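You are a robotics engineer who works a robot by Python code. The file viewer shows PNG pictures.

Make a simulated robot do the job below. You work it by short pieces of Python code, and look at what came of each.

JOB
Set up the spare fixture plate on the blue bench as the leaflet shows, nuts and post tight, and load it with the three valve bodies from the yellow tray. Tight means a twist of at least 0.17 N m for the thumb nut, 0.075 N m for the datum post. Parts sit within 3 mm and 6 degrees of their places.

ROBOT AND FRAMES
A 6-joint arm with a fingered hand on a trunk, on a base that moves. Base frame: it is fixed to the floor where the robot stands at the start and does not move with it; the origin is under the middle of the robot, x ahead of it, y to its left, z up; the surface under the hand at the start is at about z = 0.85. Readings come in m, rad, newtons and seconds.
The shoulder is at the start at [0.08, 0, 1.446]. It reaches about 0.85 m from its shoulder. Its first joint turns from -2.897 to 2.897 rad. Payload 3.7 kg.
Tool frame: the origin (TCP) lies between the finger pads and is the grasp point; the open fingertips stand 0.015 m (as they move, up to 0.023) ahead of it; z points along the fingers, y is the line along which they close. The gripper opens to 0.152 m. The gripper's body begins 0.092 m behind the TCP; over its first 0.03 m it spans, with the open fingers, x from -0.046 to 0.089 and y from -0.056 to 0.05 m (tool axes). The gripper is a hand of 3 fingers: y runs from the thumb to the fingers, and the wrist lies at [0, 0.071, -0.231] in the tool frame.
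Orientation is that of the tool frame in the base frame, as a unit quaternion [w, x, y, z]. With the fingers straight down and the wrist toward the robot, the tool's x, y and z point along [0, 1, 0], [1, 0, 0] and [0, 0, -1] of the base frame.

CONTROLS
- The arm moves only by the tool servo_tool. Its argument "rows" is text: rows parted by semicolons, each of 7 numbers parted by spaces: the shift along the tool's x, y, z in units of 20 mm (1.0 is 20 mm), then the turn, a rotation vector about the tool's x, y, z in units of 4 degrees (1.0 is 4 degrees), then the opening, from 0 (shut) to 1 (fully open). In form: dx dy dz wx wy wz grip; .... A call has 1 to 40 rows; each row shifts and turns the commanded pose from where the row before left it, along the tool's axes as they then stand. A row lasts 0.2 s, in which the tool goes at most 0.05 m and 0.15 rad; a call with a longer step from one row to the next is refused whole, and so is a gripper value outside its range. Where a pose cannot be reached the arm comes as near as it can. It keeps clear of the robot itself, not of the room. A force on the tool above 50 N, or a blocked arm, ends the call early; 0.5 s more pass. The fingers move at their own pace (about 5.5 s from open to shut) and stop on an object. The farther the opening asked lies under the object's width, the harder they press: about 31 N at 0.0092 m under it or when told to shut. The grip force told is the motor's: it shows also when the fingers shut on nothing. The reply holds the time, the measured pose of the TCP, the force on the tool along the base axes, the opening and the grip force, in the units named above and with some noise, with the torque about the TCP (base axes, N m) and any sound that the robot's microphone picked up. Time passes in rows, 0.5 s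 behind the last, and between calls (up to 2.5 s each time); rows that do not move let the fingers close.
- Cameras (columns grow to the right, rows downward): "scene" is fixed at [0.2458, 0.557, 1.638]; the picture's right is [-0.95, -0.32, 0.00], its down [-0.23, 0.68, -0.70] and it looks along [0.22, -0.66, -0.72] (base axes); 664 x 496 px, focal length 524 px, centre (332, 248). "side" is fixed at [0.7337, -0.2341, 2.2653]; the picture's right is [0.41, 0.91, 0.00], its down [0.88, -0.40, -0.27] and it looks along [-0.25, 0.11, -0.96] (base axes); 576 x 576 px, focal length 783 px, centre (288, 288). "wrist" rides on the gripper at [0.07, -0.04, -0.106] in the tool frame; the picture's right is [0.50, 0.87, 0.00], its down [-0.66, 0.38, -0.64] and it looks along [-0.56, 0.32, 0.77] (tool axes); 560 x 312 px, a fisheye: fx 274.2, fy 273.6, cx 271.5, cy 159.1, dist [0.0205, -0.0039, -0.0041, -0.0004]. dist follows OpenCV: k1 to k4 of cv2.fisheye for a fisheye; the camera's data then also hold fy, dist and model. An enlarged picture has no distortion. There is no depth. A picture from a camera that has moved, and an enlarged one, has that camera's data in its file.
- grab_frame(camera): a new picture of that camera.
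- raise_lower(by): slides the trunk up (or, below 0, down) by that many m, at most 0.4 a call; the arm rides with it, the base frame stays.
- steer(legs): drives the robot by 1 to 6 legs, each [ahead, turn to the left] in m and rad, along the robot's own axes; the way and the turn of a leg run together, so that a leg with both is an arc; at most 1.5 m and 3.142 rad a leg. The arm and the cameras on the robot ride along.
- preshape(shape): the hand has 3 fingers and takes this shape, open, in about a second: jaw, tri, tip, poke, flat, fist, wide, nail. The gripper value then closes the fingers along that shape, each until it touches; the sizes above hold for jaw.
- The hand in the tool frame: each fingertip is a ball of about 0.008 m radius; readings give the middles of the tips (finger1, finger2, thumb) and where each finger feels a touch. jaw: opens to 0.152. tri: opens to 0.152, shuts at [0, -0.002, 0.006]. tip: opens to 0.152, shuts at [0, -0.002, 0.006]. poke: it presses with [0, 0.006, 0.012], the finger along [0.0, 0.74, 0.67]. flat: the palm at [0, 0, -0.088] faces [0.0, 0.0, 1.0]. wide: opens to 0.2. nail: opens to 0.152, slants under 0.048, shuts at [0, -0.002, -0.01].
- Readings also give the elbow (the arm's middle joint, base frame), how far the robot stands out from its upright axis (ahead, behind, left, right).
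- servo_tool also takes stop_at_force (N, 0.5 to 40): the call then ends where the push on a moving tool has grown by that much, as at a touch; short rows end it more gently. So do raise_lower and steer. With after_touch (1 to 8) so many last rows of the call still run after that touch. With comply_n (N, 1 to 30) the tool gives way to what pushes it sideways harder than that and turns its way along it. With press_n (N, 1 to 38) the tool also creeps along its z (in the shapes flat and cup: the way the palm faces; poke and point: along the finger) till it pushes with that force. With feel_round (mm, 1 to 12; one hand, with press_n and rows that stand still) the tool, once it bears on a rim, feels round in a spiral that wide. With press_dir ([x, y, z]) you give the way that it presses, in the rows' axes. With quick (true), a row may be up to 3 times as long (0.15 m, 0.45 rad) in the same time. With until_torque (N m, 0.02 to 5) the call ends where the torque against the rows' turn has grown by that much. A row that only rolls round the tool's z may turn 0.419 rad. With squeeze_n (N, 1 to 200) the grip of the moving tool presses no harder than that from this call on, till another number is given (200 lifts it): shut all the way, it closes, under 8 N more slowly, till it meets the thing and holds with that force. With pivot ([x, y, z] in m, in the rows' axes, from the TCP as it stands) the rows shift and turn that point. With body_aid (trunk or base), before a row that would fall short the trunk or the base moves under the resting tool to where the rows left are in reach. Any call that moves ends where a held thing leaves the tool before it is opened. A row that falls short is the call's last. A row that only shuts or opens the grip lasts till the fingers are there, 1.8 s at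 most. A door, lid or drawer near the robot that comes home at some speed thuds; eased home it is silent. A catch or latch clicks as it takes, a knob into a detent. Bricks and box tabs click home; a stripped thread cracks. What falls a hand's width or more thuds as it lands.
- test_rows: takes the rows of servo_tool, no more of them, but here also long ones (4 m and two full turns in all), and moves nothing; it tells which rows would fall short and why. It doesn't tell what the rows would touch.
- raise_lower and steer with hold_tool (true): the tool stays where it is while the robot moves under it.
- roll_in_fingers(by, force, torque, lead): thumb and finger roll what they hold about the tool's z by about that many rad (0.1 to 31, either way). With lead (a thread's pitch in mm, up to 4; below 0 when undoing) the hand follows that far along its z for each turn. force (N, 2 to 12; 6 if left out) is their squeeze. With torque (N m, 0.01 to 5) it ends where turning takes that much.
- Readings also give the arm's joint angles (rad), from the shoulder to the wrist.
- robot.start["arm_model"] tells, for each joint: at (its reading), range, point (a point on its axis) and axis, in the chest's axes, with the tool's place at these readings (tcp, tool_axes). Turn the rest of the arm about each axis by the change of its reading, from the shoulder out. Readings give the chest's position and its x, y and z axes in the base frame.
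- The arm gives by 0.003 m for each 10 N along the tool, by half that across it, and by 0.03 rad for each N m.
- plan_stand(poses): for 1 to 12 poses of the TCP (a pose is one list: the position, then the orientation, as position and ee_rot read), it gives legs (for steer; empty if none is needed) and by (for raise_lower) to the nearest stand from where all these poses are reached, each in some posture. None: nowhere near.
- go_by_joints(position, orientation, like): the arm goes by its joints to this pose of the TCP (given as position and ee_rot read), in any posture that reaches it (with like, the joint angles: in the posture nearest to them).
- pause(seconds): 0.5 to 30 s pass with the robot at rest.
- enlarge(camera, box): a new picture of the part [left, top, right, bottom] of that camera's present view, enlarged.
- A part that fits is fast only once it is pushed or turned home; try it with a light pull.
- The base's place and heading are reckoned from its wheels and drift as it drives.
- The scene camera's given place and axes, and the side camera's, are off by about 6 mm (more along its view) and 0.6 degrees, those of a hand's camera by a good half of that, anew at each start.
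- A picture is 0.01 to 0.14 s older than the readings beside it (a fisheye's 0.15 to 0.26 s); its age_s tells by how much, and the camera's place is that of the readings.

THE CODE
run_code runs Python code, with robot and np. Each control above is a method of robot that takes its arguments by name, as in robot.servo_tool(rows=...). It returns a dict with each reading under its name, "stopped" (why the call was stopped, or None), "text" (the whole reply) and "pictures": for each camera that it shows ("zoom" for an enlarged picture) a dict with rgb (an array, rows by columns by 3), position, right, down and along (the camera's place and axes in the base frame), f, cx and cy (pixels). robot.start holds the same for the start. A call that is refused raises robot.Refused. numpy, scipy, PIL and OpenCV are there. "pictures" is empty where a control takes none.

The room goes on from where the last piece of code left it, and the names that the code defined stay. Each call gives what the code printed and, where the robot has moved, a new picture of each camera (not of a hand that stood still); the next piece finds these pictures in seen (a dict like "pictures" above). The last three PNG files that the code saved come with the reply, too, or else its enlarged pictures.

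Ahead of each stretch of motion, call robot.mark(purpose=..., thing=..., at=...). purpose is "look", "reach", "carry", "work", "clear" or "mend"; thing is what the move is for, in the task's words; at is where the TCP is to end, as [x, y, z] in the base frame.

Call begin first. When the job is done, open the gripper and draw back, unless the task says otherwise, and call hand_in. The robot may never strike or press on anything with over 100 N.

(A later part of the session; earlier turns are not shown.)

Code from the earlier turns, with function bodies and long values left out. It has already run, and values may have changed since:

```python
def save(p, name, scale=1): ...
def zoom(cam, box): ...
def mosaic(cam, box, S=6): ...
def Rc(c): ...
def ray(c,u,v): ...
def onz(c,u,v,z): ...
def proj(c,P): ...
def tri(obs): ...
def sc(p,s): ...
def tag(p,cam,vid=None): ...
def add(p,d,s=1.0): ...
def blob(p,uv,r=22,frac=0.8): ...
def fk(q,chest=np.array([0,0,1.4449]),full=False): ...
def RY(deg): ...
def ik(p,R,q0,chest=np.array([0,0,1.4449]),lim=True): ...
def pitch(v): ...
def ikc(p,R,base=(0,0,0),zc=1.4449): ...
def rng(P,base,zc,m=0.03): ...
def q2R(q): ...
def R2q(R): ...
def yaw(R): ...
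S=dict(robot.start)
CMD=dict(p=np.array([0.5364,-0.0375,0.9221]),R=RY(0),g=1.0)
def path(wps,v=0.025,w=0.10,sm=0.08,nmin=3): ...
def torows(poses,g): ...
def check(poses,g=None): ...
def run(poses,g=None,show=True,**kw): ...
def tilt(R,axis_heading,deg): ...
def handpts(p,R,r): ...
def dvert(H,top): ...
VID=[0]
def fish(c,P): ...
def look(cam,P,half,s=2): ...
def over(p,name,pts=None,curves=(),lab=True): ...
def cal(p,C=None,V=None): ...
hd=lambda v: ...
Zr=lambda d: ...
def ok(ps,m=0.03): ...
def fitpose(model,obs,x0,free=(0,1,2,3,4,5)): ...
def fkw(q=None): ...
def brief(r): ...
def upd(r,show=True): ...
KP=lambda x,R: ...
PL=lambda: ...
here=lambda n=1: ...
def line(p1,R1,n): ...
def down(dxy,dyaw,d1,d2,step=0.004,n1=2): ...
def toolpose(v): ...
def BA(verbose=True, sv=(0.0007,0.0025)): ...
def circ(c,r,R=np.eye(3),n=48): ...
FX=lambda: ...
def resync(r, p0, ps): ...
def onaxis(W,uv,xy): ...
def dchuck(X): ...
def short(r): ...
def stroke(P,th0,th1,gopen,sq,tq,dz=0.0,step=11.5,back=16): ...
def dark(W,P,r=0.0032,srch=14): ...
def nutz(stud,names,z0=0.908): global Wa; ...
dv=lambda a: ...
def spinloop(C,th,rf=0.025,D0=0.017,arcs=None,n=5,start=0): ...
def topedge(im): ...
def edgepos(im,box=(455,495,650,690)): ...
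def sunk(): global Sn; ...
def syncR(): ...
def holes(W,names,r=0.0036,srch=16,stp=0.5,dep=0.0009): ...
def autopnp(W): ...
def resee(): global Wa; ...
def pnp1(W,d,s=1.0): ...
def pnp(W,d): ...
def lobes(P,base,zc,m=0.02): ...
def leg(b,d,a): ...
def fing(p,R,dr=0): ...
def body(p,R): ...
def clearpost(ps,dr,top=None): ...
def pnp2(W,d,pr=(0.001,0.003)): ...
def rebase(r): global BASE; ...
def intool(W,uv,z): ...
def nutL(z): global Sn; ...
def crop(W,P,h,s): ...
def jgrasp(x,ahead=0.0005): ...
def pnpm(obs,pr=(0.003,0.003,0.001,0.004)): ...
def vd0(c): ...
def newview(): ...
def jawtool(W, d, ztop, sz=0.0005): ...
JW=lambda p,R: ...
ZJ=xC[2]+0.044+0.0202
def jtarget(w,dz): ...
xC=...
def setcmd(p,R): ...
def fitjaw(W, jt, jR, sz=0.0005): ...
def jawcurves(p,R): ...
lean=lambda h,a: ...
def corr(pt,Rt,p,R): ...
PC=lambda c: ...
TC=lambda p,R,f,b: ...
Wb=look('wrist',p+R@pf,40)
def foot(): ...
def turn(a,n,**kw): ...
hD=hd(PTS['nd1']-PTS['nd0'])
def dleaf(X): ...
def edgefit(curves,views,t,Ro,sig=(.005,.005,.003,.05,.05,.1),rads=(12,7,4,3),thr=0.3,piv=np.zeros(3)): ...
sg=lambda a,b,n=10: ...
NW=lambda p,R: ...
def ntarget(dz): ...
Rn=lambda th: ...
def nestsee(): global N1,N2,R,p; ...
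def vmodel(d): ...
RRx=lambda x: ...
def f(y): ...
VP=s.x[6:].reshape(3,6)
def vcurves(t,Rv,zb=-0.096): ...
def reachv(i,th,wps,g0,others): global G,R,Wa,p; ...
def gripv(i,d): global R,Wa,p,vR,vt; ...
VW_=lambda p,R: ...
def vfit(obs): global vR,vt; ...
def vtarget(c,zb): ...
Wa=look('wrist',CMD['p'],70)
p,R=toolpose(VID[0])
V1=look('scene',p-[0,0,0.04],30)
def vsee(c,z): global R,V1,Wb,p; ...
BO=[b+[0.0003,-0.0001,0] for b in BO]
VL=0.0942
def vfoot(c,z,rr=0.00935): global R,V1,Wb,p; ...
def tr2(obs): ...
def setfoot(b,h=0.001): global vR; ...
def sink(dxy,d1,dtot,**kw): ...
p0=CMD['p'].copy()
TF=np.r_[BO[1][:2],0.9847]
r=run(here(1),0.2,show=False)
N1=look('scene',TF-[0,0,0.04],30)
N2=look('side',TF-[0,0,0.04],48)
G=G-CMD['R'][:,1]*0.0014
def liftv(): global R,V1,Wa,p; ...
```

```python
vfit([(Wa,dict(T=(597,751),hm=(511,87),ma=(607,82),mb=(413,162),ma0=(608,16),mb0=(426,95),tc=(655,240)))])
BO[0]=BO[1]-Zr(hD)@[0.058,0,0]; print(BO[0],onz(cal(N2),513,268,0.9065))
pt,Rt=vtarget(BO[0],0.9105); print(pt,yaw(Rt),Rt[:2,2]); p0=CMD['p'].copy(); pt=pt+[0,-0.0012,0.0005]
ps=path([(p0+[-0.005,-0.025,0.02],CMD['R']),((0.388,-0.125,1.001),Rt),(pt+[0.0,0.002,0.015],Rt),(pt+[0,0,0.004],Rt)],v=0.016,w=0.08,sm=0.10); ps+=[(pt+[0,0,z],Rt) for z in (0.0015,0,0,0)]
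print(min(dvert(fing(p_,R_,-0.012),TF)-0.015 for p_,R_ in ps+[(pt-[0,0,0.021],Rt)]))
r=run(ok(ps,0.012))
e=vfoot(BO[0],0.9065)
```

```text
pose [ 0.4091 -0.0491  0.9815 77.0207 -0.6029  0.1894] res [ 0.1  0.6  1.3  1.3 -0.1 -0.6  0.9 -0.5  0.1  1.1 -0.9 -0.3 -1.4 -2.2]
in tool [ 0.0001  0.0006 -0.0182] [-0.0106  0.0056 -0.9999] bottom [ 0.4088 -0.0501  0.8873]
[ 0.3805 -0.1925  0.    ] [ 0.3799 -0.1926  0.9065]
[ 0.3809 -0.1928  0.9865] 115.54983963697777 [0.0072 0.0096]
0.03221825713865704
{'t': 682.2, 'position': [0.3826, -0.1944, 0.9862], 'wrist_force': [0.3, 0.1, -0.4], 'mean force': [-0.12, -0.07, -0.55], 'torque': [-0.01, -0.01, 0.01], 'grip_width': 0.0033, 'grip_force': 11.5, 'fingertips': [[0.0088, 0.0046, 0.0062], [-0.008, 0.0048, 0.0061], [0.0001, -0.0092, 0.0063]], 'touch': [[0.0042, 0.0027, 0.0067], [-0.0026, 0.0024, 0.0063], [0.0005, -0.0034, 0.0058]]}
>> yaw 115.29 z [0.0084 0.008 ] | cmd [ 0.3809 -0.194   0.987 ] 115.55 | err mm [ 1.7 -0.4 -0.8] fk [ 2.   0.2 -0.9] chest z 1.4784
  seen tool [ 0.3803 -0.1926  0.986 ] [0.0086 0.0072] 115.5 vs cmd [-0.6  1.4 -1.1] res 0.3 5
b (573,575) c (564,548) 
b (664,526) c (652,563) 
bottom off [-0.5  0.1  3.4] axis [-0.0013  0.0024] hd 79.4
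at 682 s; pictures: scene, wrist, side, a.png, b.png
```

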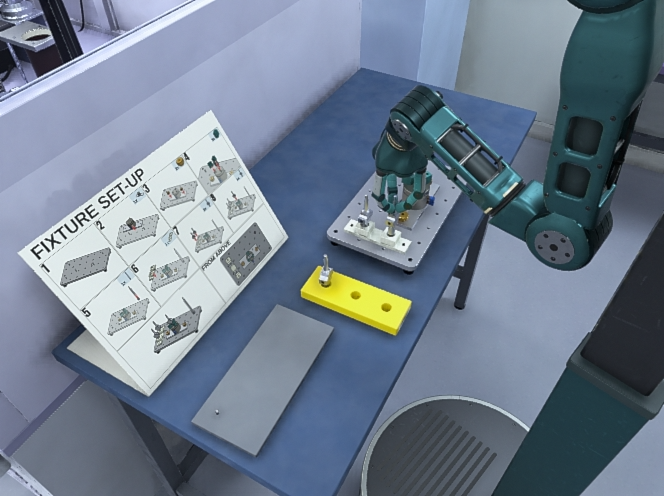

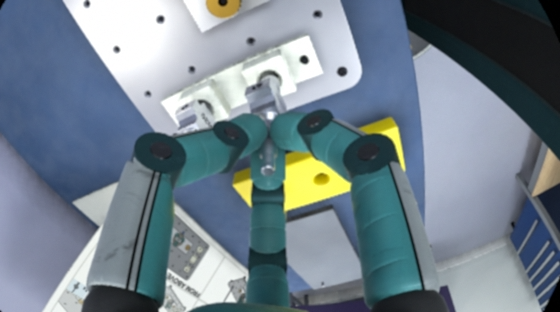

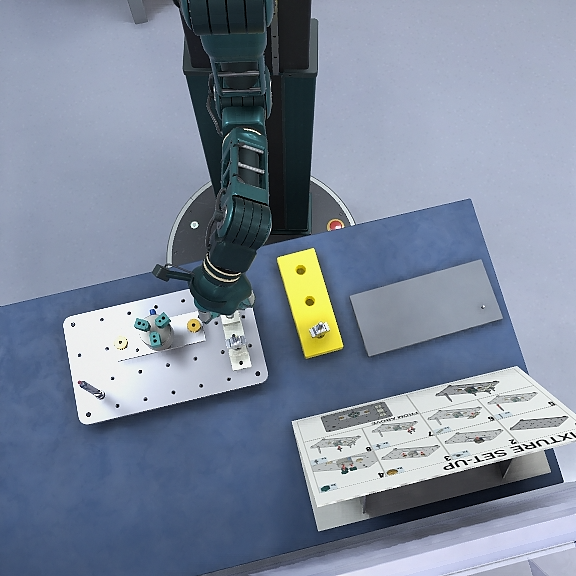

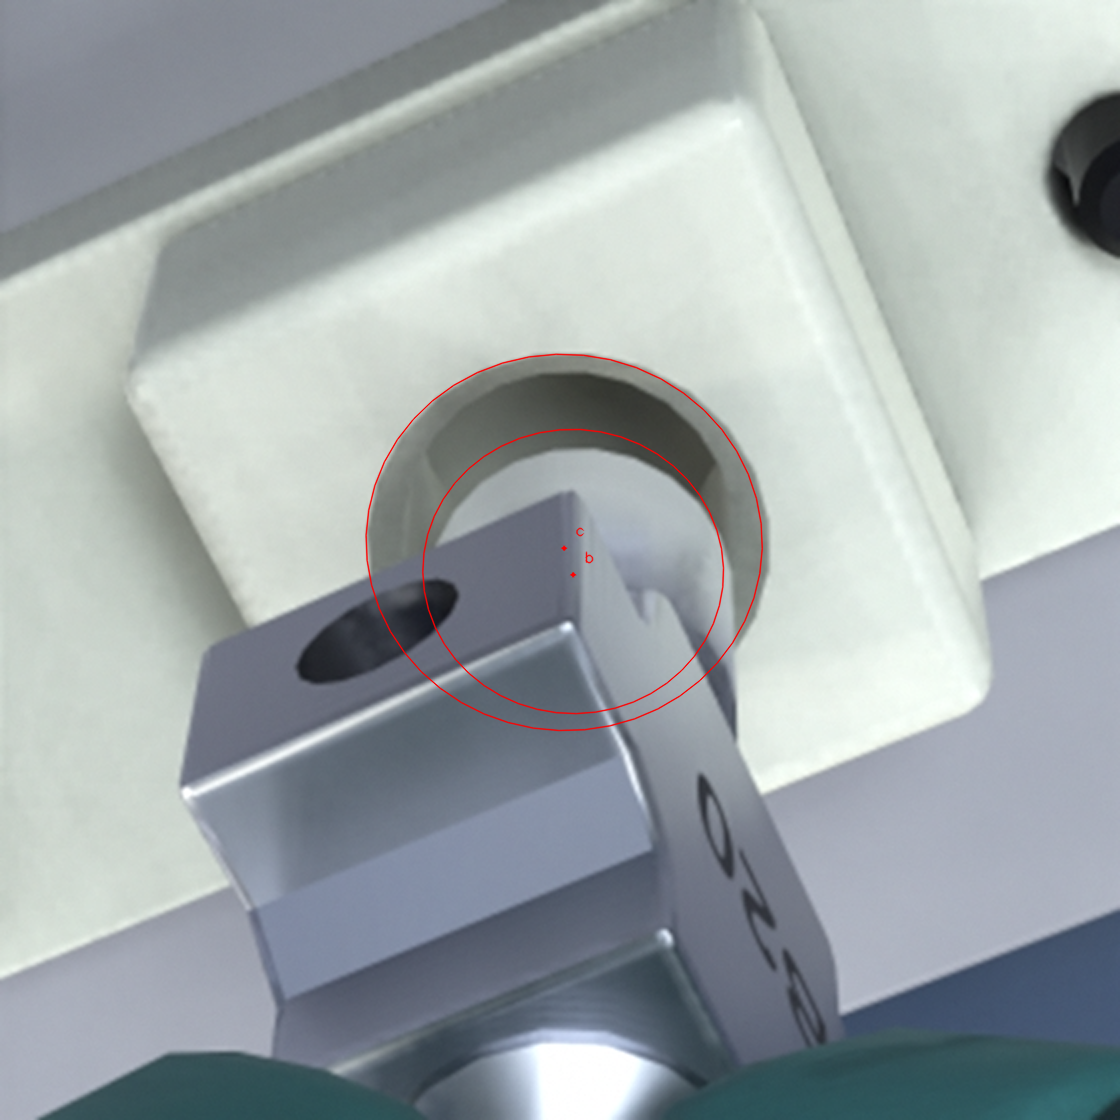

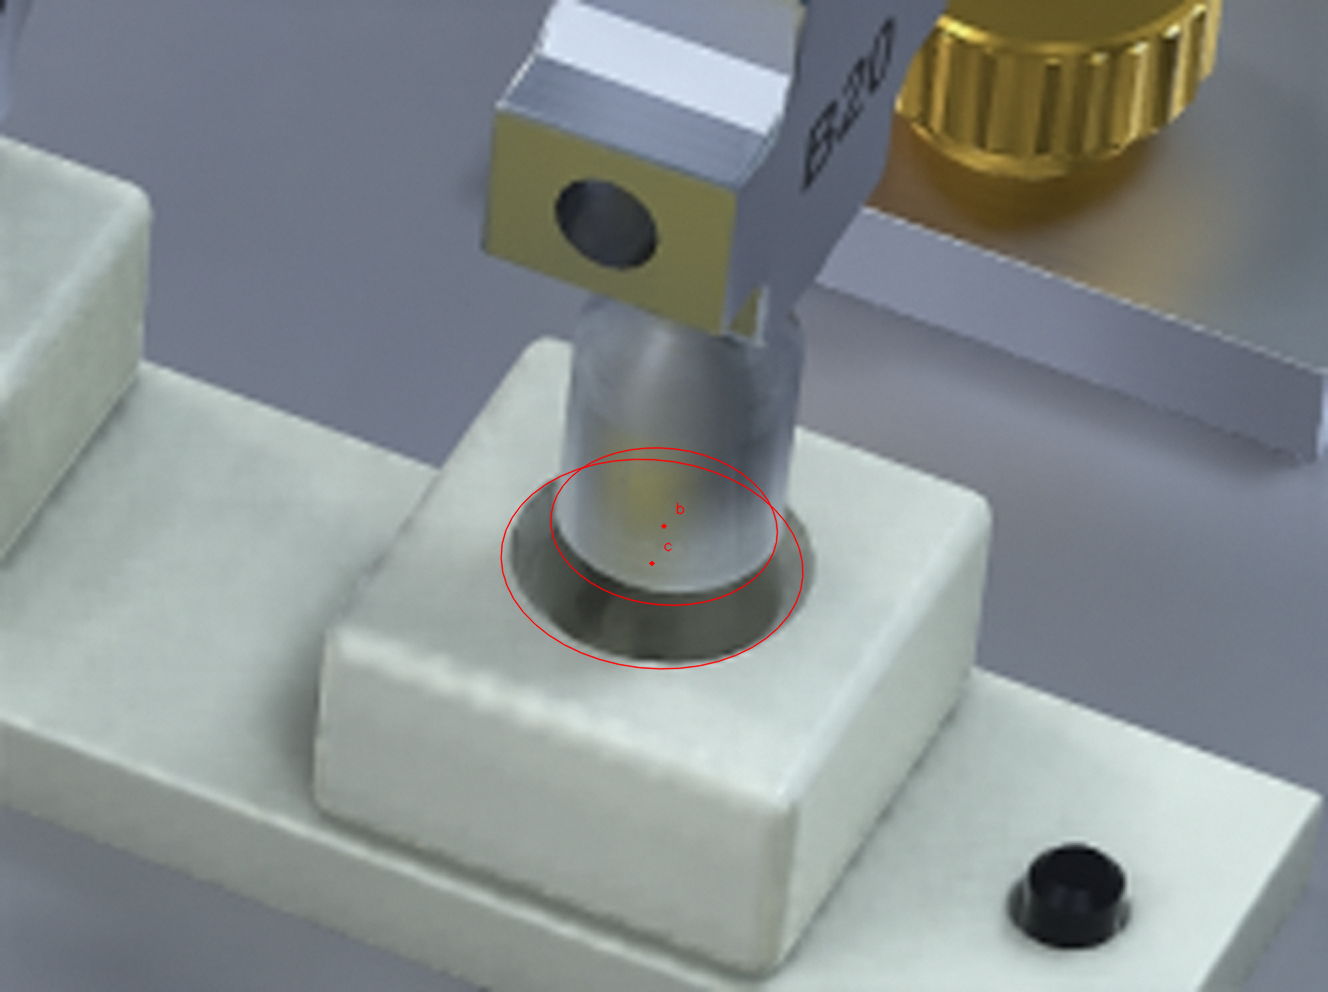

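```python
a=tr2([(Wb,(579,592)),(V1,(672,514))]); b=tr2([(Wb,(568,546)),(V1,(663,560))]); d=a[0]-b[0]; print(a,b,d*1000)
assert np.abs(d[:2]).max()<0.0012
BO[0]=np.r_[b[0][:2],0]; setfoot(a[0])
r=sink(-d[:2]*0.8,0.0065,0.0215)
e=vfoot(BO[0],0.9065)
```

```text
(array([ 0.3797, -0.1921,  0.9114]), array([ 2.1, -1.3, -3. , -1.4])) (array([ 0.38  , -0.1926,  0.9069]), array([ 2.1, -1.3, -3. , -1.4])) [-0.3414  0.4855  4.5211]
{'t': 685.9, 'position': [0.3829, -0.1931, 0.9653], 'wrist_force': [-0.3, 0.0, 1.2], 'torque': [-0.02, 0.02, -0.03], 'grip_width': 0.0039, 'grip_force': 11.9, 'fingertips': [[0.0088, 0.0046, 0.0062], [-0.008, 0.0048, 0.0061], [-0.0001, -0.0088, 0.0049]], 'touch': [[0.004, 0.0025, 0.006], [-0.0028, 0.0013, 0.006], [0.0011, -0.004, 0.0065]]}
>> yaw 115.41 z [0.0108 0.0065] | cmd [ 0.3812 -0.1944  0.9654] 115.55 | err mm [ 1.7  1.3 -0.1] fk [ 2.2 -0.3  0.3] chest z 1.4784
  seen tool [ 0.3811 -0.194   0.9657] [0.0109 0.011 ] 115.5 vs cmd [-0.1  0.3  0.3] res 0.2 5
b (566,576) c (584,751) 
b (664,522) c (692,340) 
bottom off [  0.6  -0.7 -16.8] axis [-0.0008 -0.0044] hd 79.4
at 686 s; pictures: scene, wrist, side, a.png, b.png
```

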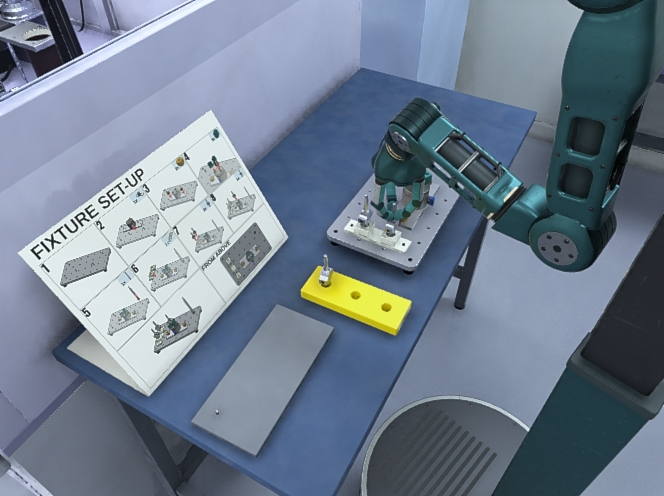

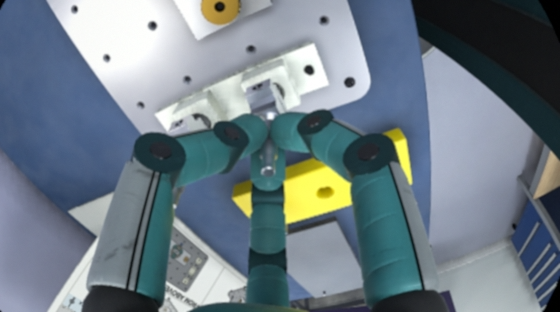

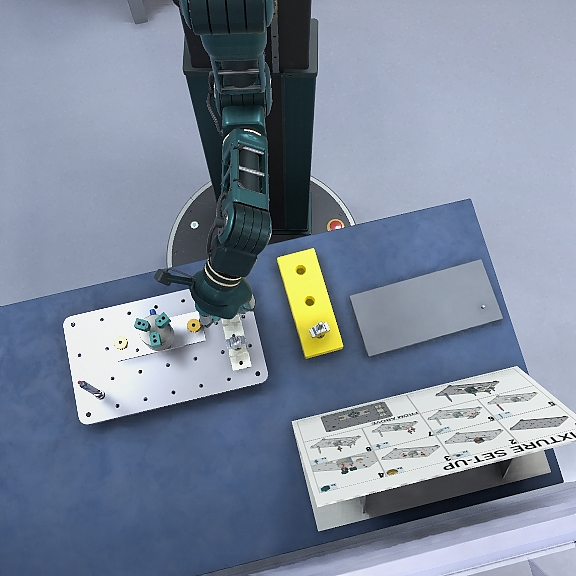

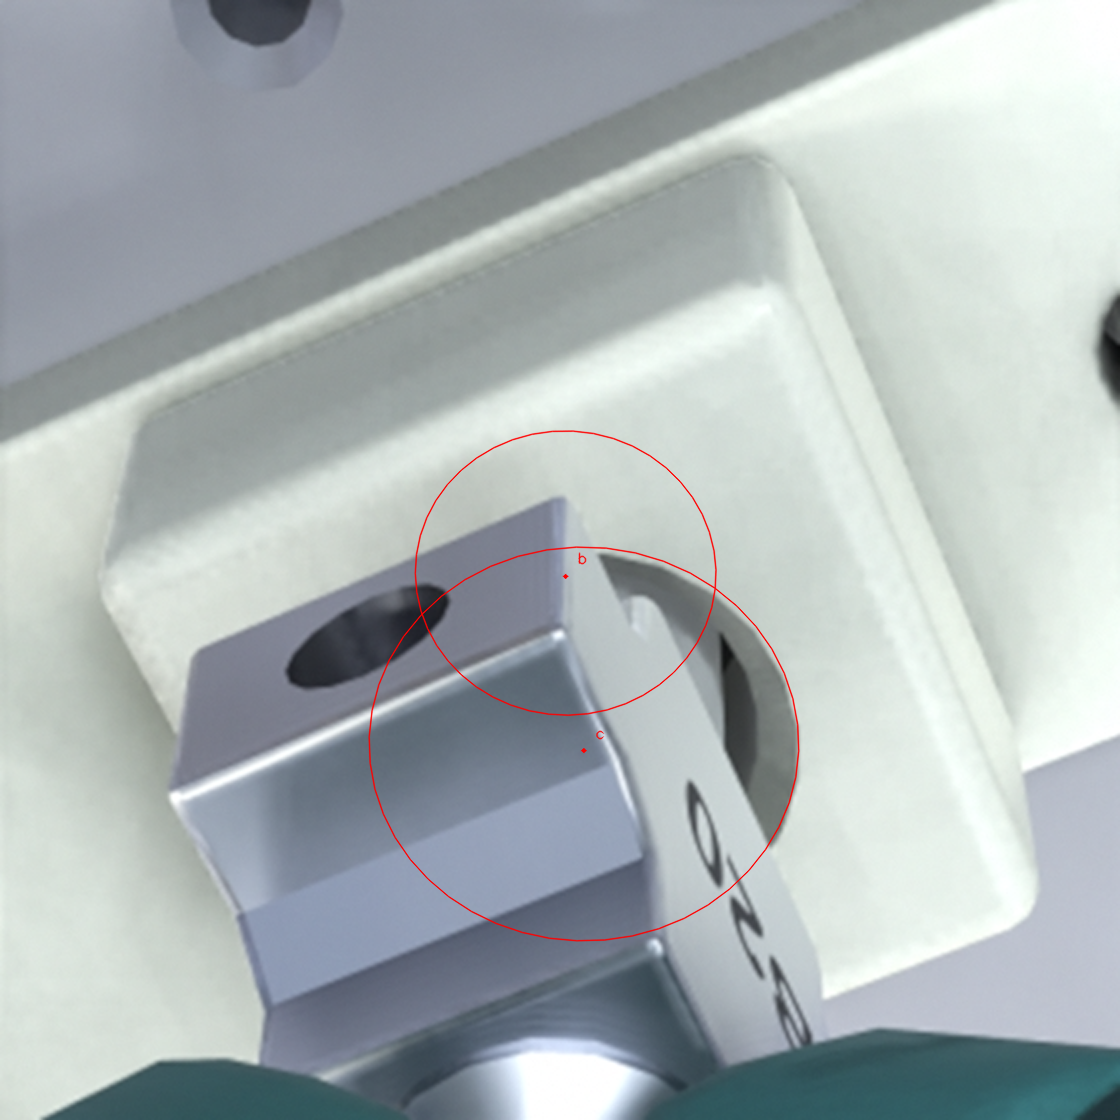

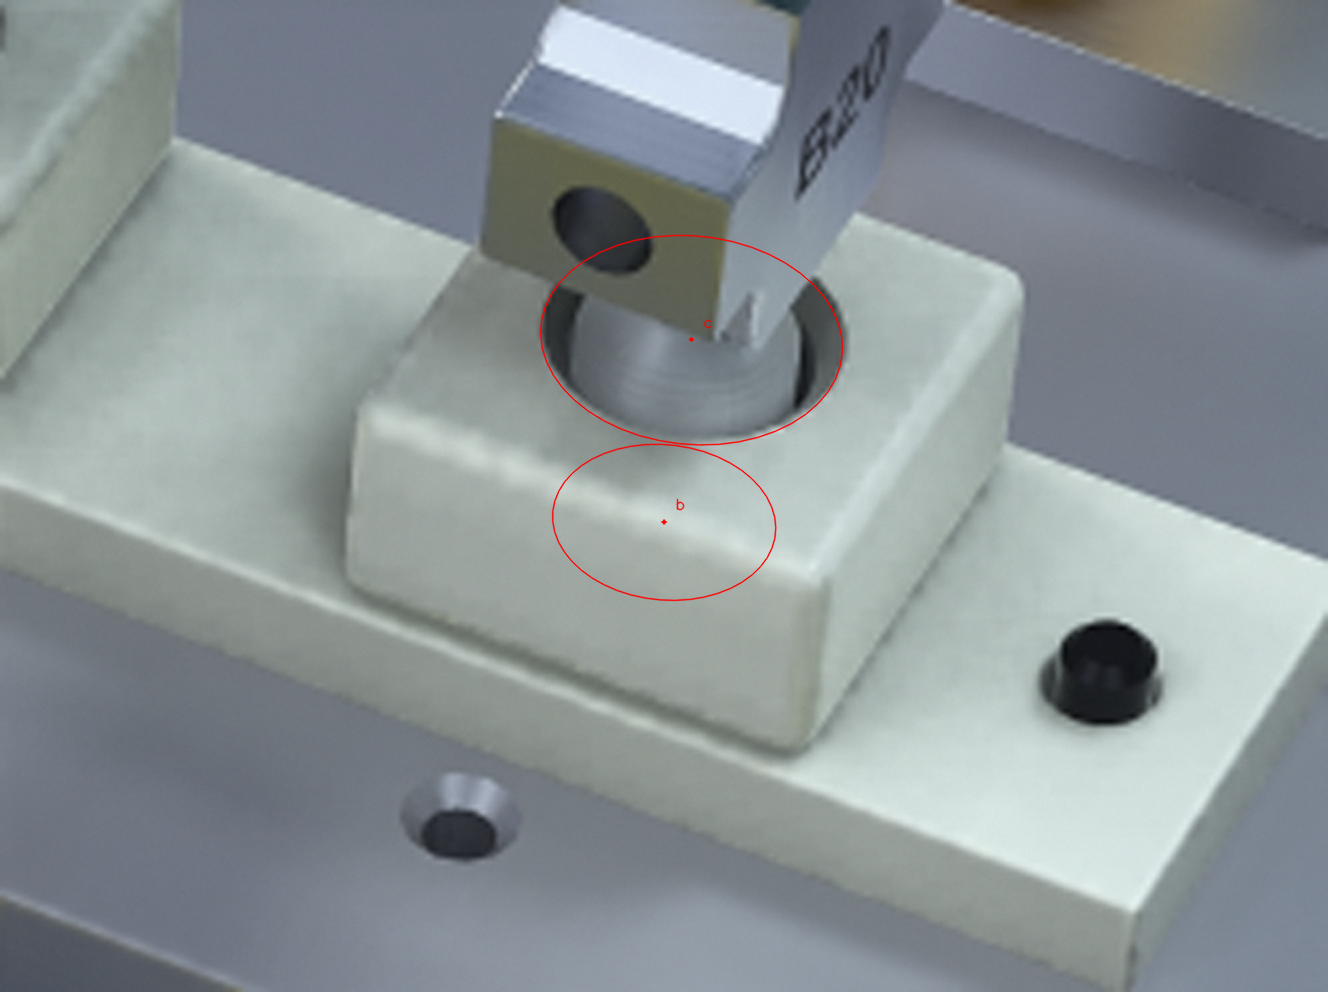

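```python
p0=CMD['p'].copy(); TN=np.r_[BO[0][:2],0.9847]
robot.mark(purpose='clear',thing='valve body',at=list(p0+[0,0,0.05]))
r=run(here(1),0.2,show=False); print(short(r),np.round((np.array(r['position'])-CMD['p'])*1000,1))
reachv(2,109,[(p0+[-0.001,0.001,0.03],CMD['R']),(p0+[0.001,0.008,0.057],114),((0.452,-0.09,1.014),111)],0.22,[TN,TF])
N2=look('side',(TF+TN)/2-[0,0.05,0.04],52); over(N2,'c.png',{},vcurves(TF,Zr(79.45),-VL)[:4]+vcurves(TN,Zr(79.45),-VL)[:4])
N3=look('side',np.r_[xC[:2],0.95],24); over(N3,'b.png',{'c':np.r_[xC[:2],0.953]},[circ(np.r_[xC[:2],0.953],0.007)])
```

```text
F[0.0, 0.2, -1.2] Tz 0.02 w 0.0287 gf 0.0 yaw 115.3 z 0.9652 t 687.2 [] [ 1.7  0.7 -0.2]
17 clear [0.0083 0.008  0.0296]
{'t': 691.1, 'position': [0.4729, -0.0565, 0.9317], 'wrist_force': [0.0, -0.7, 0.8], 'torque': [0.03, 0.04, 0.04], 'grip_width': 0.0218, 'grip_force': 0.1, 'fingertips': [[0.0129, 0.0074, 0.0038], [-0.0116, 0.0066, 0.0035], [0.0004, -0.0166, 0.0053]]}
>> yaw 109.00 z [ 0.0003 -0.002 ] | cmd [ 0.4699 -0.0582  0.932 ] 109.00 | err mm [ 3.   1.7 -0.3] fk [ 3.2  0.6 -0.5] chest z 1.4784
T (565,758) pa (789,408) pb (636,512) ma (503,95) mb (345,223) pa0 (780,337) pb0 (634,438) ma0 (508,33) mb0 (359,157) hp (708,424) hm (427,127) ta (730,401) tb (569,512) tc (577,237) td (413,361) 
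c (572,570)
at 691 s; pictures: scene, wrist, side, a.png, c.png, b.png
```

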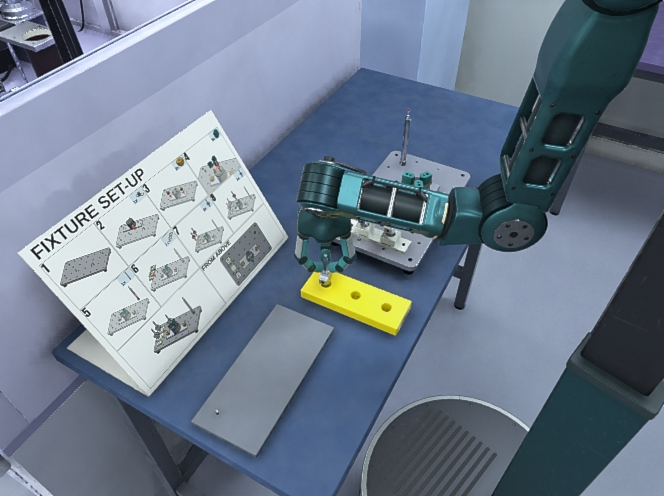

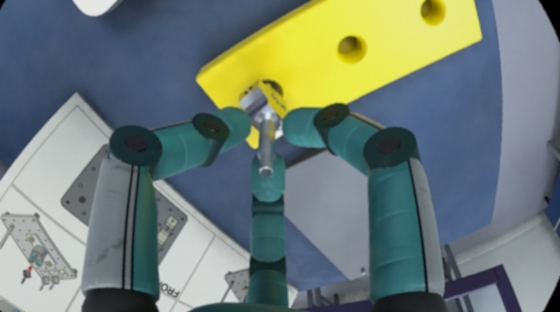

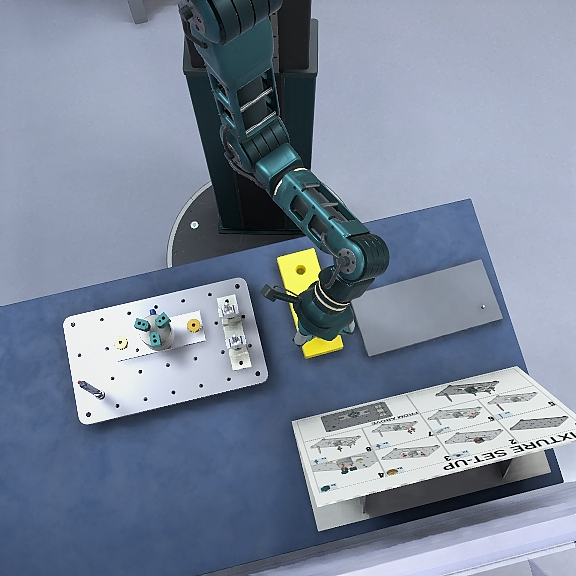

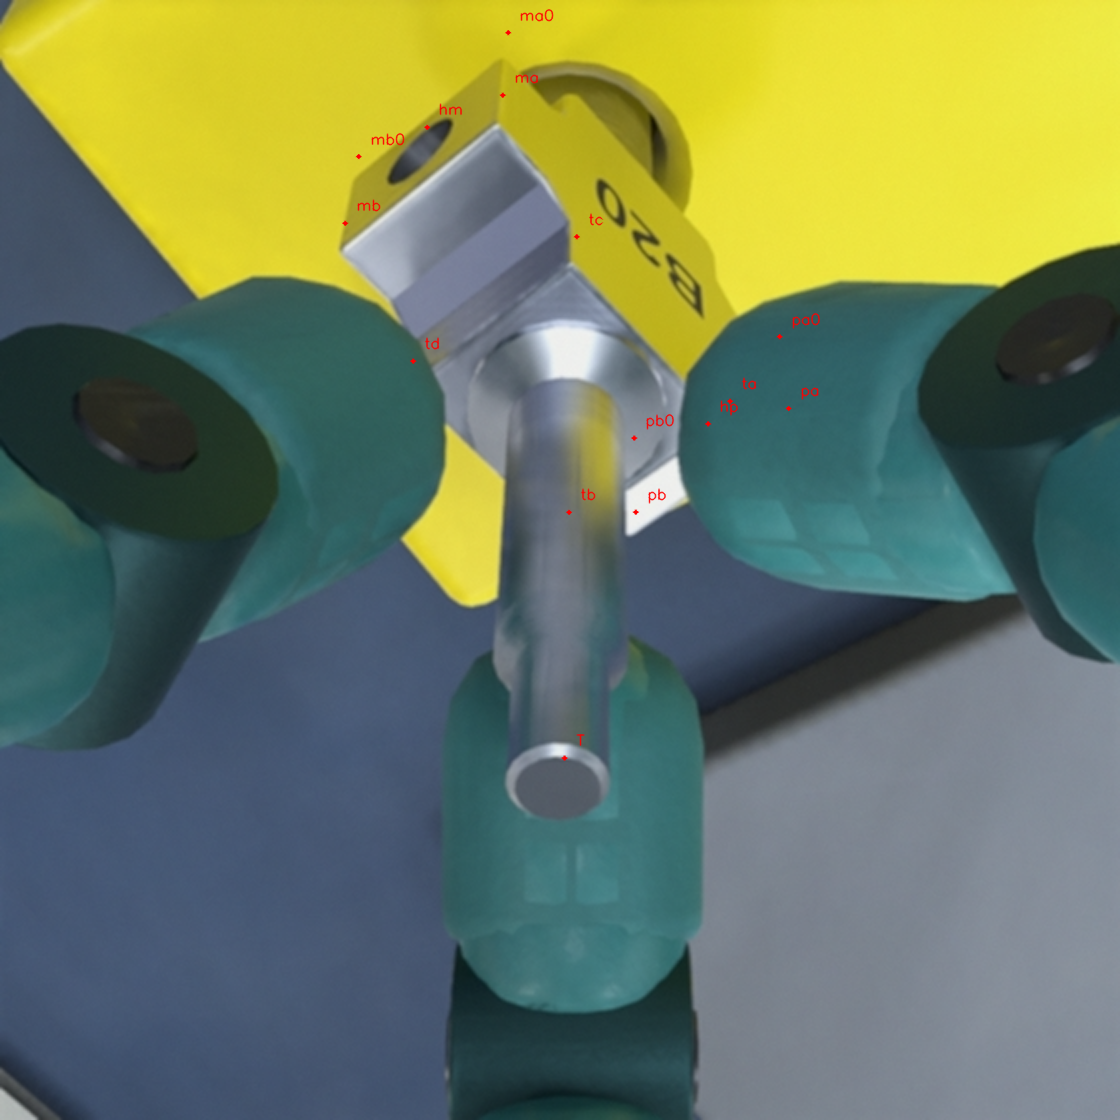

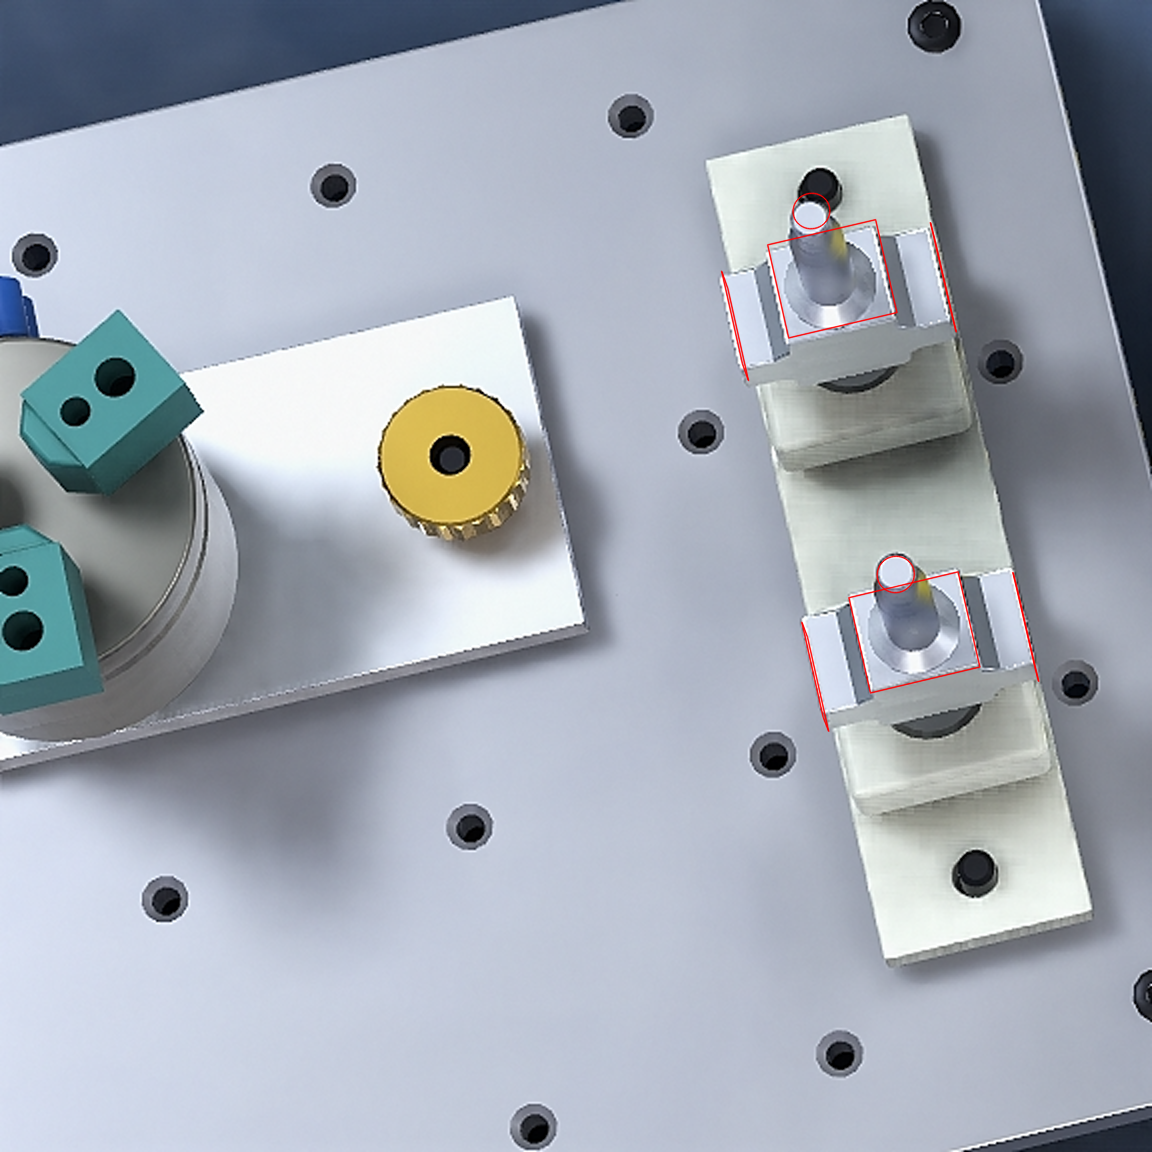

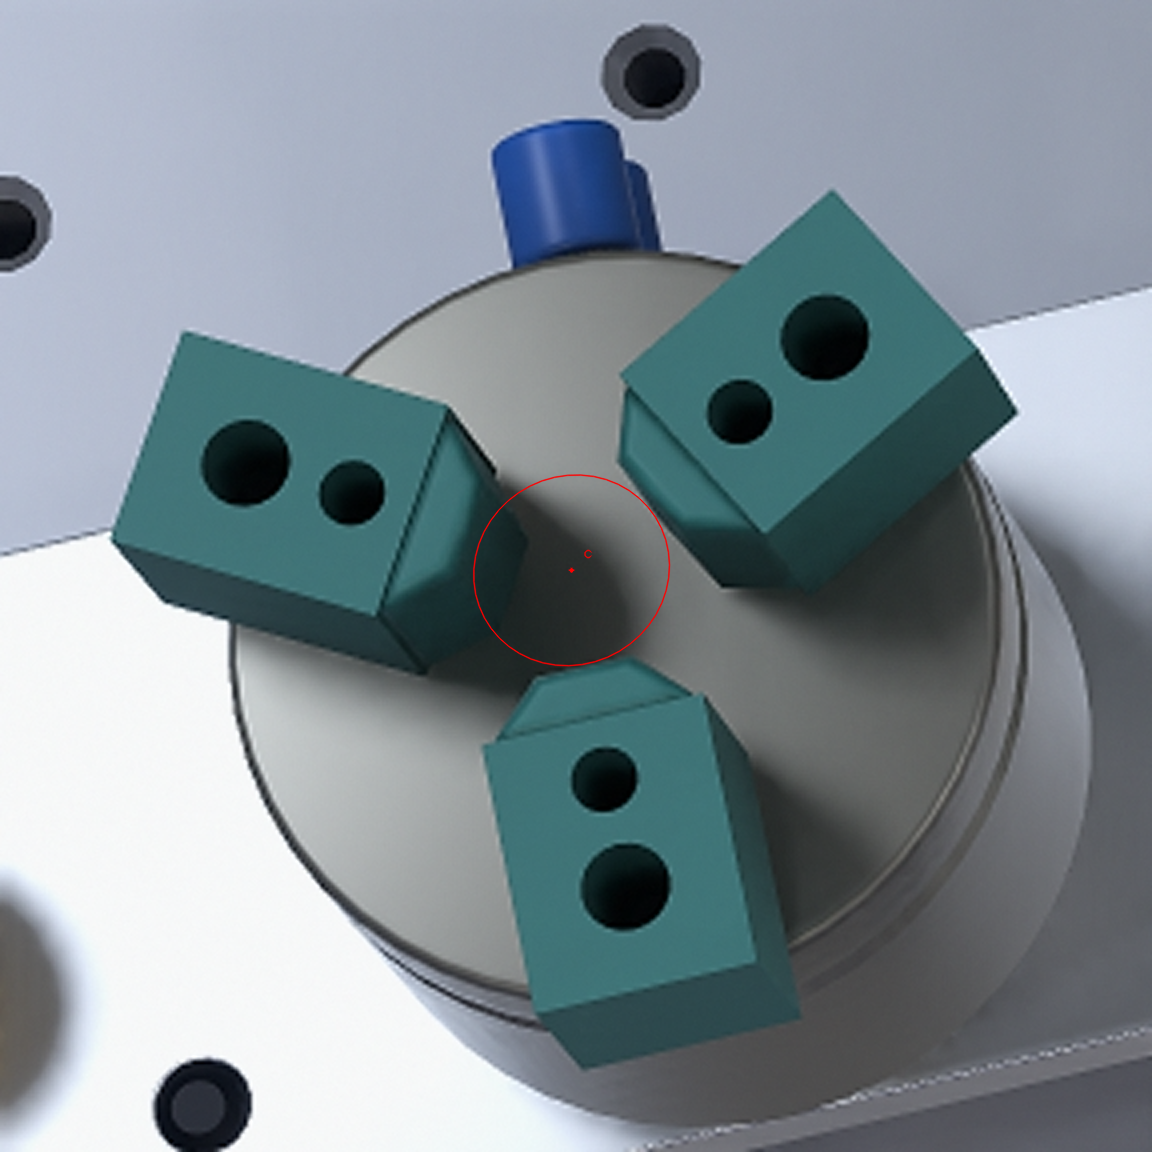

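```python
JH=dict(R=((246,463),(352,493)),L=((825,338),(740,412)),F=((626,887),(604,780))); A_=[];b_=[]; JQ={}
for w,(ub,us) in JH.items():
    b0=onz(cal(N3),*ub,ZJ); s0=onz(cal(N3),*us,ZJ); JQ[w+'b']=b0; JQ[w+'s']=s0; u=(s0-b0)[:2]; u/=np.linalg.norm(u); n0=(b0[:2]+s0[:2])/2+u*0.013
    A_.append([u[0],u[1],-1]); b_.append(u@n0); print(w,b0,hd(s0-b0))
cx=np.linalg.solve(A_,b_); print(cx,xC[:2]); CC=np.r_[cx[:2],0]
G=G-CMD['R'][:,1]*0.0008
gripv(2,dict(T=(558,787),hm=(420,152),ma=(498,123),mb=(340,249),ma0=(503,58),mb0=(354,182),tc=(570,262)))
robot.mark(purpose='carry',thing='valve body',at=list(vtarget(CC,0.9345)[0]))
if S['grip_force']>8: liftv()
```

```text
R [ 0.3435 -0.342   0.9546] 49.83963086562938
L [ 0.3519 -0.3008  0.9546] -71.16433112453055
F [ 0.3835 -0.3285  0.9546] 169.82540652113983
[ 0.3596 -0.3238  0.0073] [ 0.3599 -0.3237]
res [ 0.2 -0.1  1.7  1.  -1.4 -1.3  0.  -0.2 -0.7  0.3 -0.4 -0.6  0.6  1. ] tool [ 0.4706 -0.056   0.9303] [-0.0011 -0.0004] 109.2 vs cmd [ 0.7  2.2 -1.7] vs reading [-2.3  0.5 -1.4]
off [-0.0004 -0.002   0.0022]
{'t': 692.8, 'position': [0.472, -0.0596, 0.932], 'wrist_force': [-0.4, 0.6, -0.7], 'mean force': [-0.01, 0.11, 0.17], 'torque': [0.01, 0.01, -0.01], 'grip_width': 0.0044, 'grip_force': 12.3, 'fingertips': [[0.0084, 0.0052, 0.006], [-0.0088, 0.0049, 0.0059], [-0.0006, -0.0084, 0.006]], 'touch': [[0.0037, 0.0023, 0.0058], [-0.0037, 0.0022, 0.0062], [-0.0001, -0.0043, 0.0056]]}
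>> yaw 109.00 z [ 0.0003 -0.002 ] | cmd [ 0.4695 -0.0601  0.9342] 109.00 | err mm [ 2.5  0.5 -2.2] fk [ 3.5  0.8 -0.7] chest z 1.4784
T (583,777) pa (800,428) pb (650,529) ma (520,124) mb (365,248) pa0 (791,356) pb0 (648,455) ma0 (524,61) mb0 (378,182) hp (721,442) hm (445,154) ta (743,422) tb (585,531) tc (593,263) td (432,384) 
{'t': 694.7, 'position': [0.4706, -0.0584, 0.9644], 'wrist_force': [0.5, -0.7, -0.3], 'torque': [0.02, 0.01, -0.02], 'grip_width': 0.0044, 'grip_force': 12.0, 'fingertips': [[0.0084, 0.0052, 0.006], [-0.0088, 0.0049, 0.0059], [-0.0006, -0.0084, 0.006]], 'touch': [[0.0039, 0.0015, 0.0058], [-0.0039, 0.0025, 0.0065], [-0.0006, -0.0041, 0.006]]}
>> yaw 109.00 z [ 0.0003 -0.002 ] | cmd [ 0.4695 -0.0601  0.9652] 109.00 | err mm [ 1.1  1.7 -0.8] fk [ 2.1  0.2 -0. ] chest z 1.4784
T (600,793) pa (817,444) pb (667,546) ma (536,141) mb (382,265) pa0 (807,373) pb0 (665,472) ma0 (541,78) mb0 (395,199) hp (738,459) hm (462,171) ta (759,439) tb (602,547) tc (609,280) td (449,401) 
T (667,147) pa (687,593) pb (553,558) ma (790,379) mb (659,346) pa0 (689,660) pb0 (556,625) ma0 (791,446) mb0 (661,413) hp (621,609) hm (725,396) ta (712,484) tb (578,450) tc (765,374) td (633,341)
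at 695 s; pictures: scene, wrist, side, a.png, b.png
```

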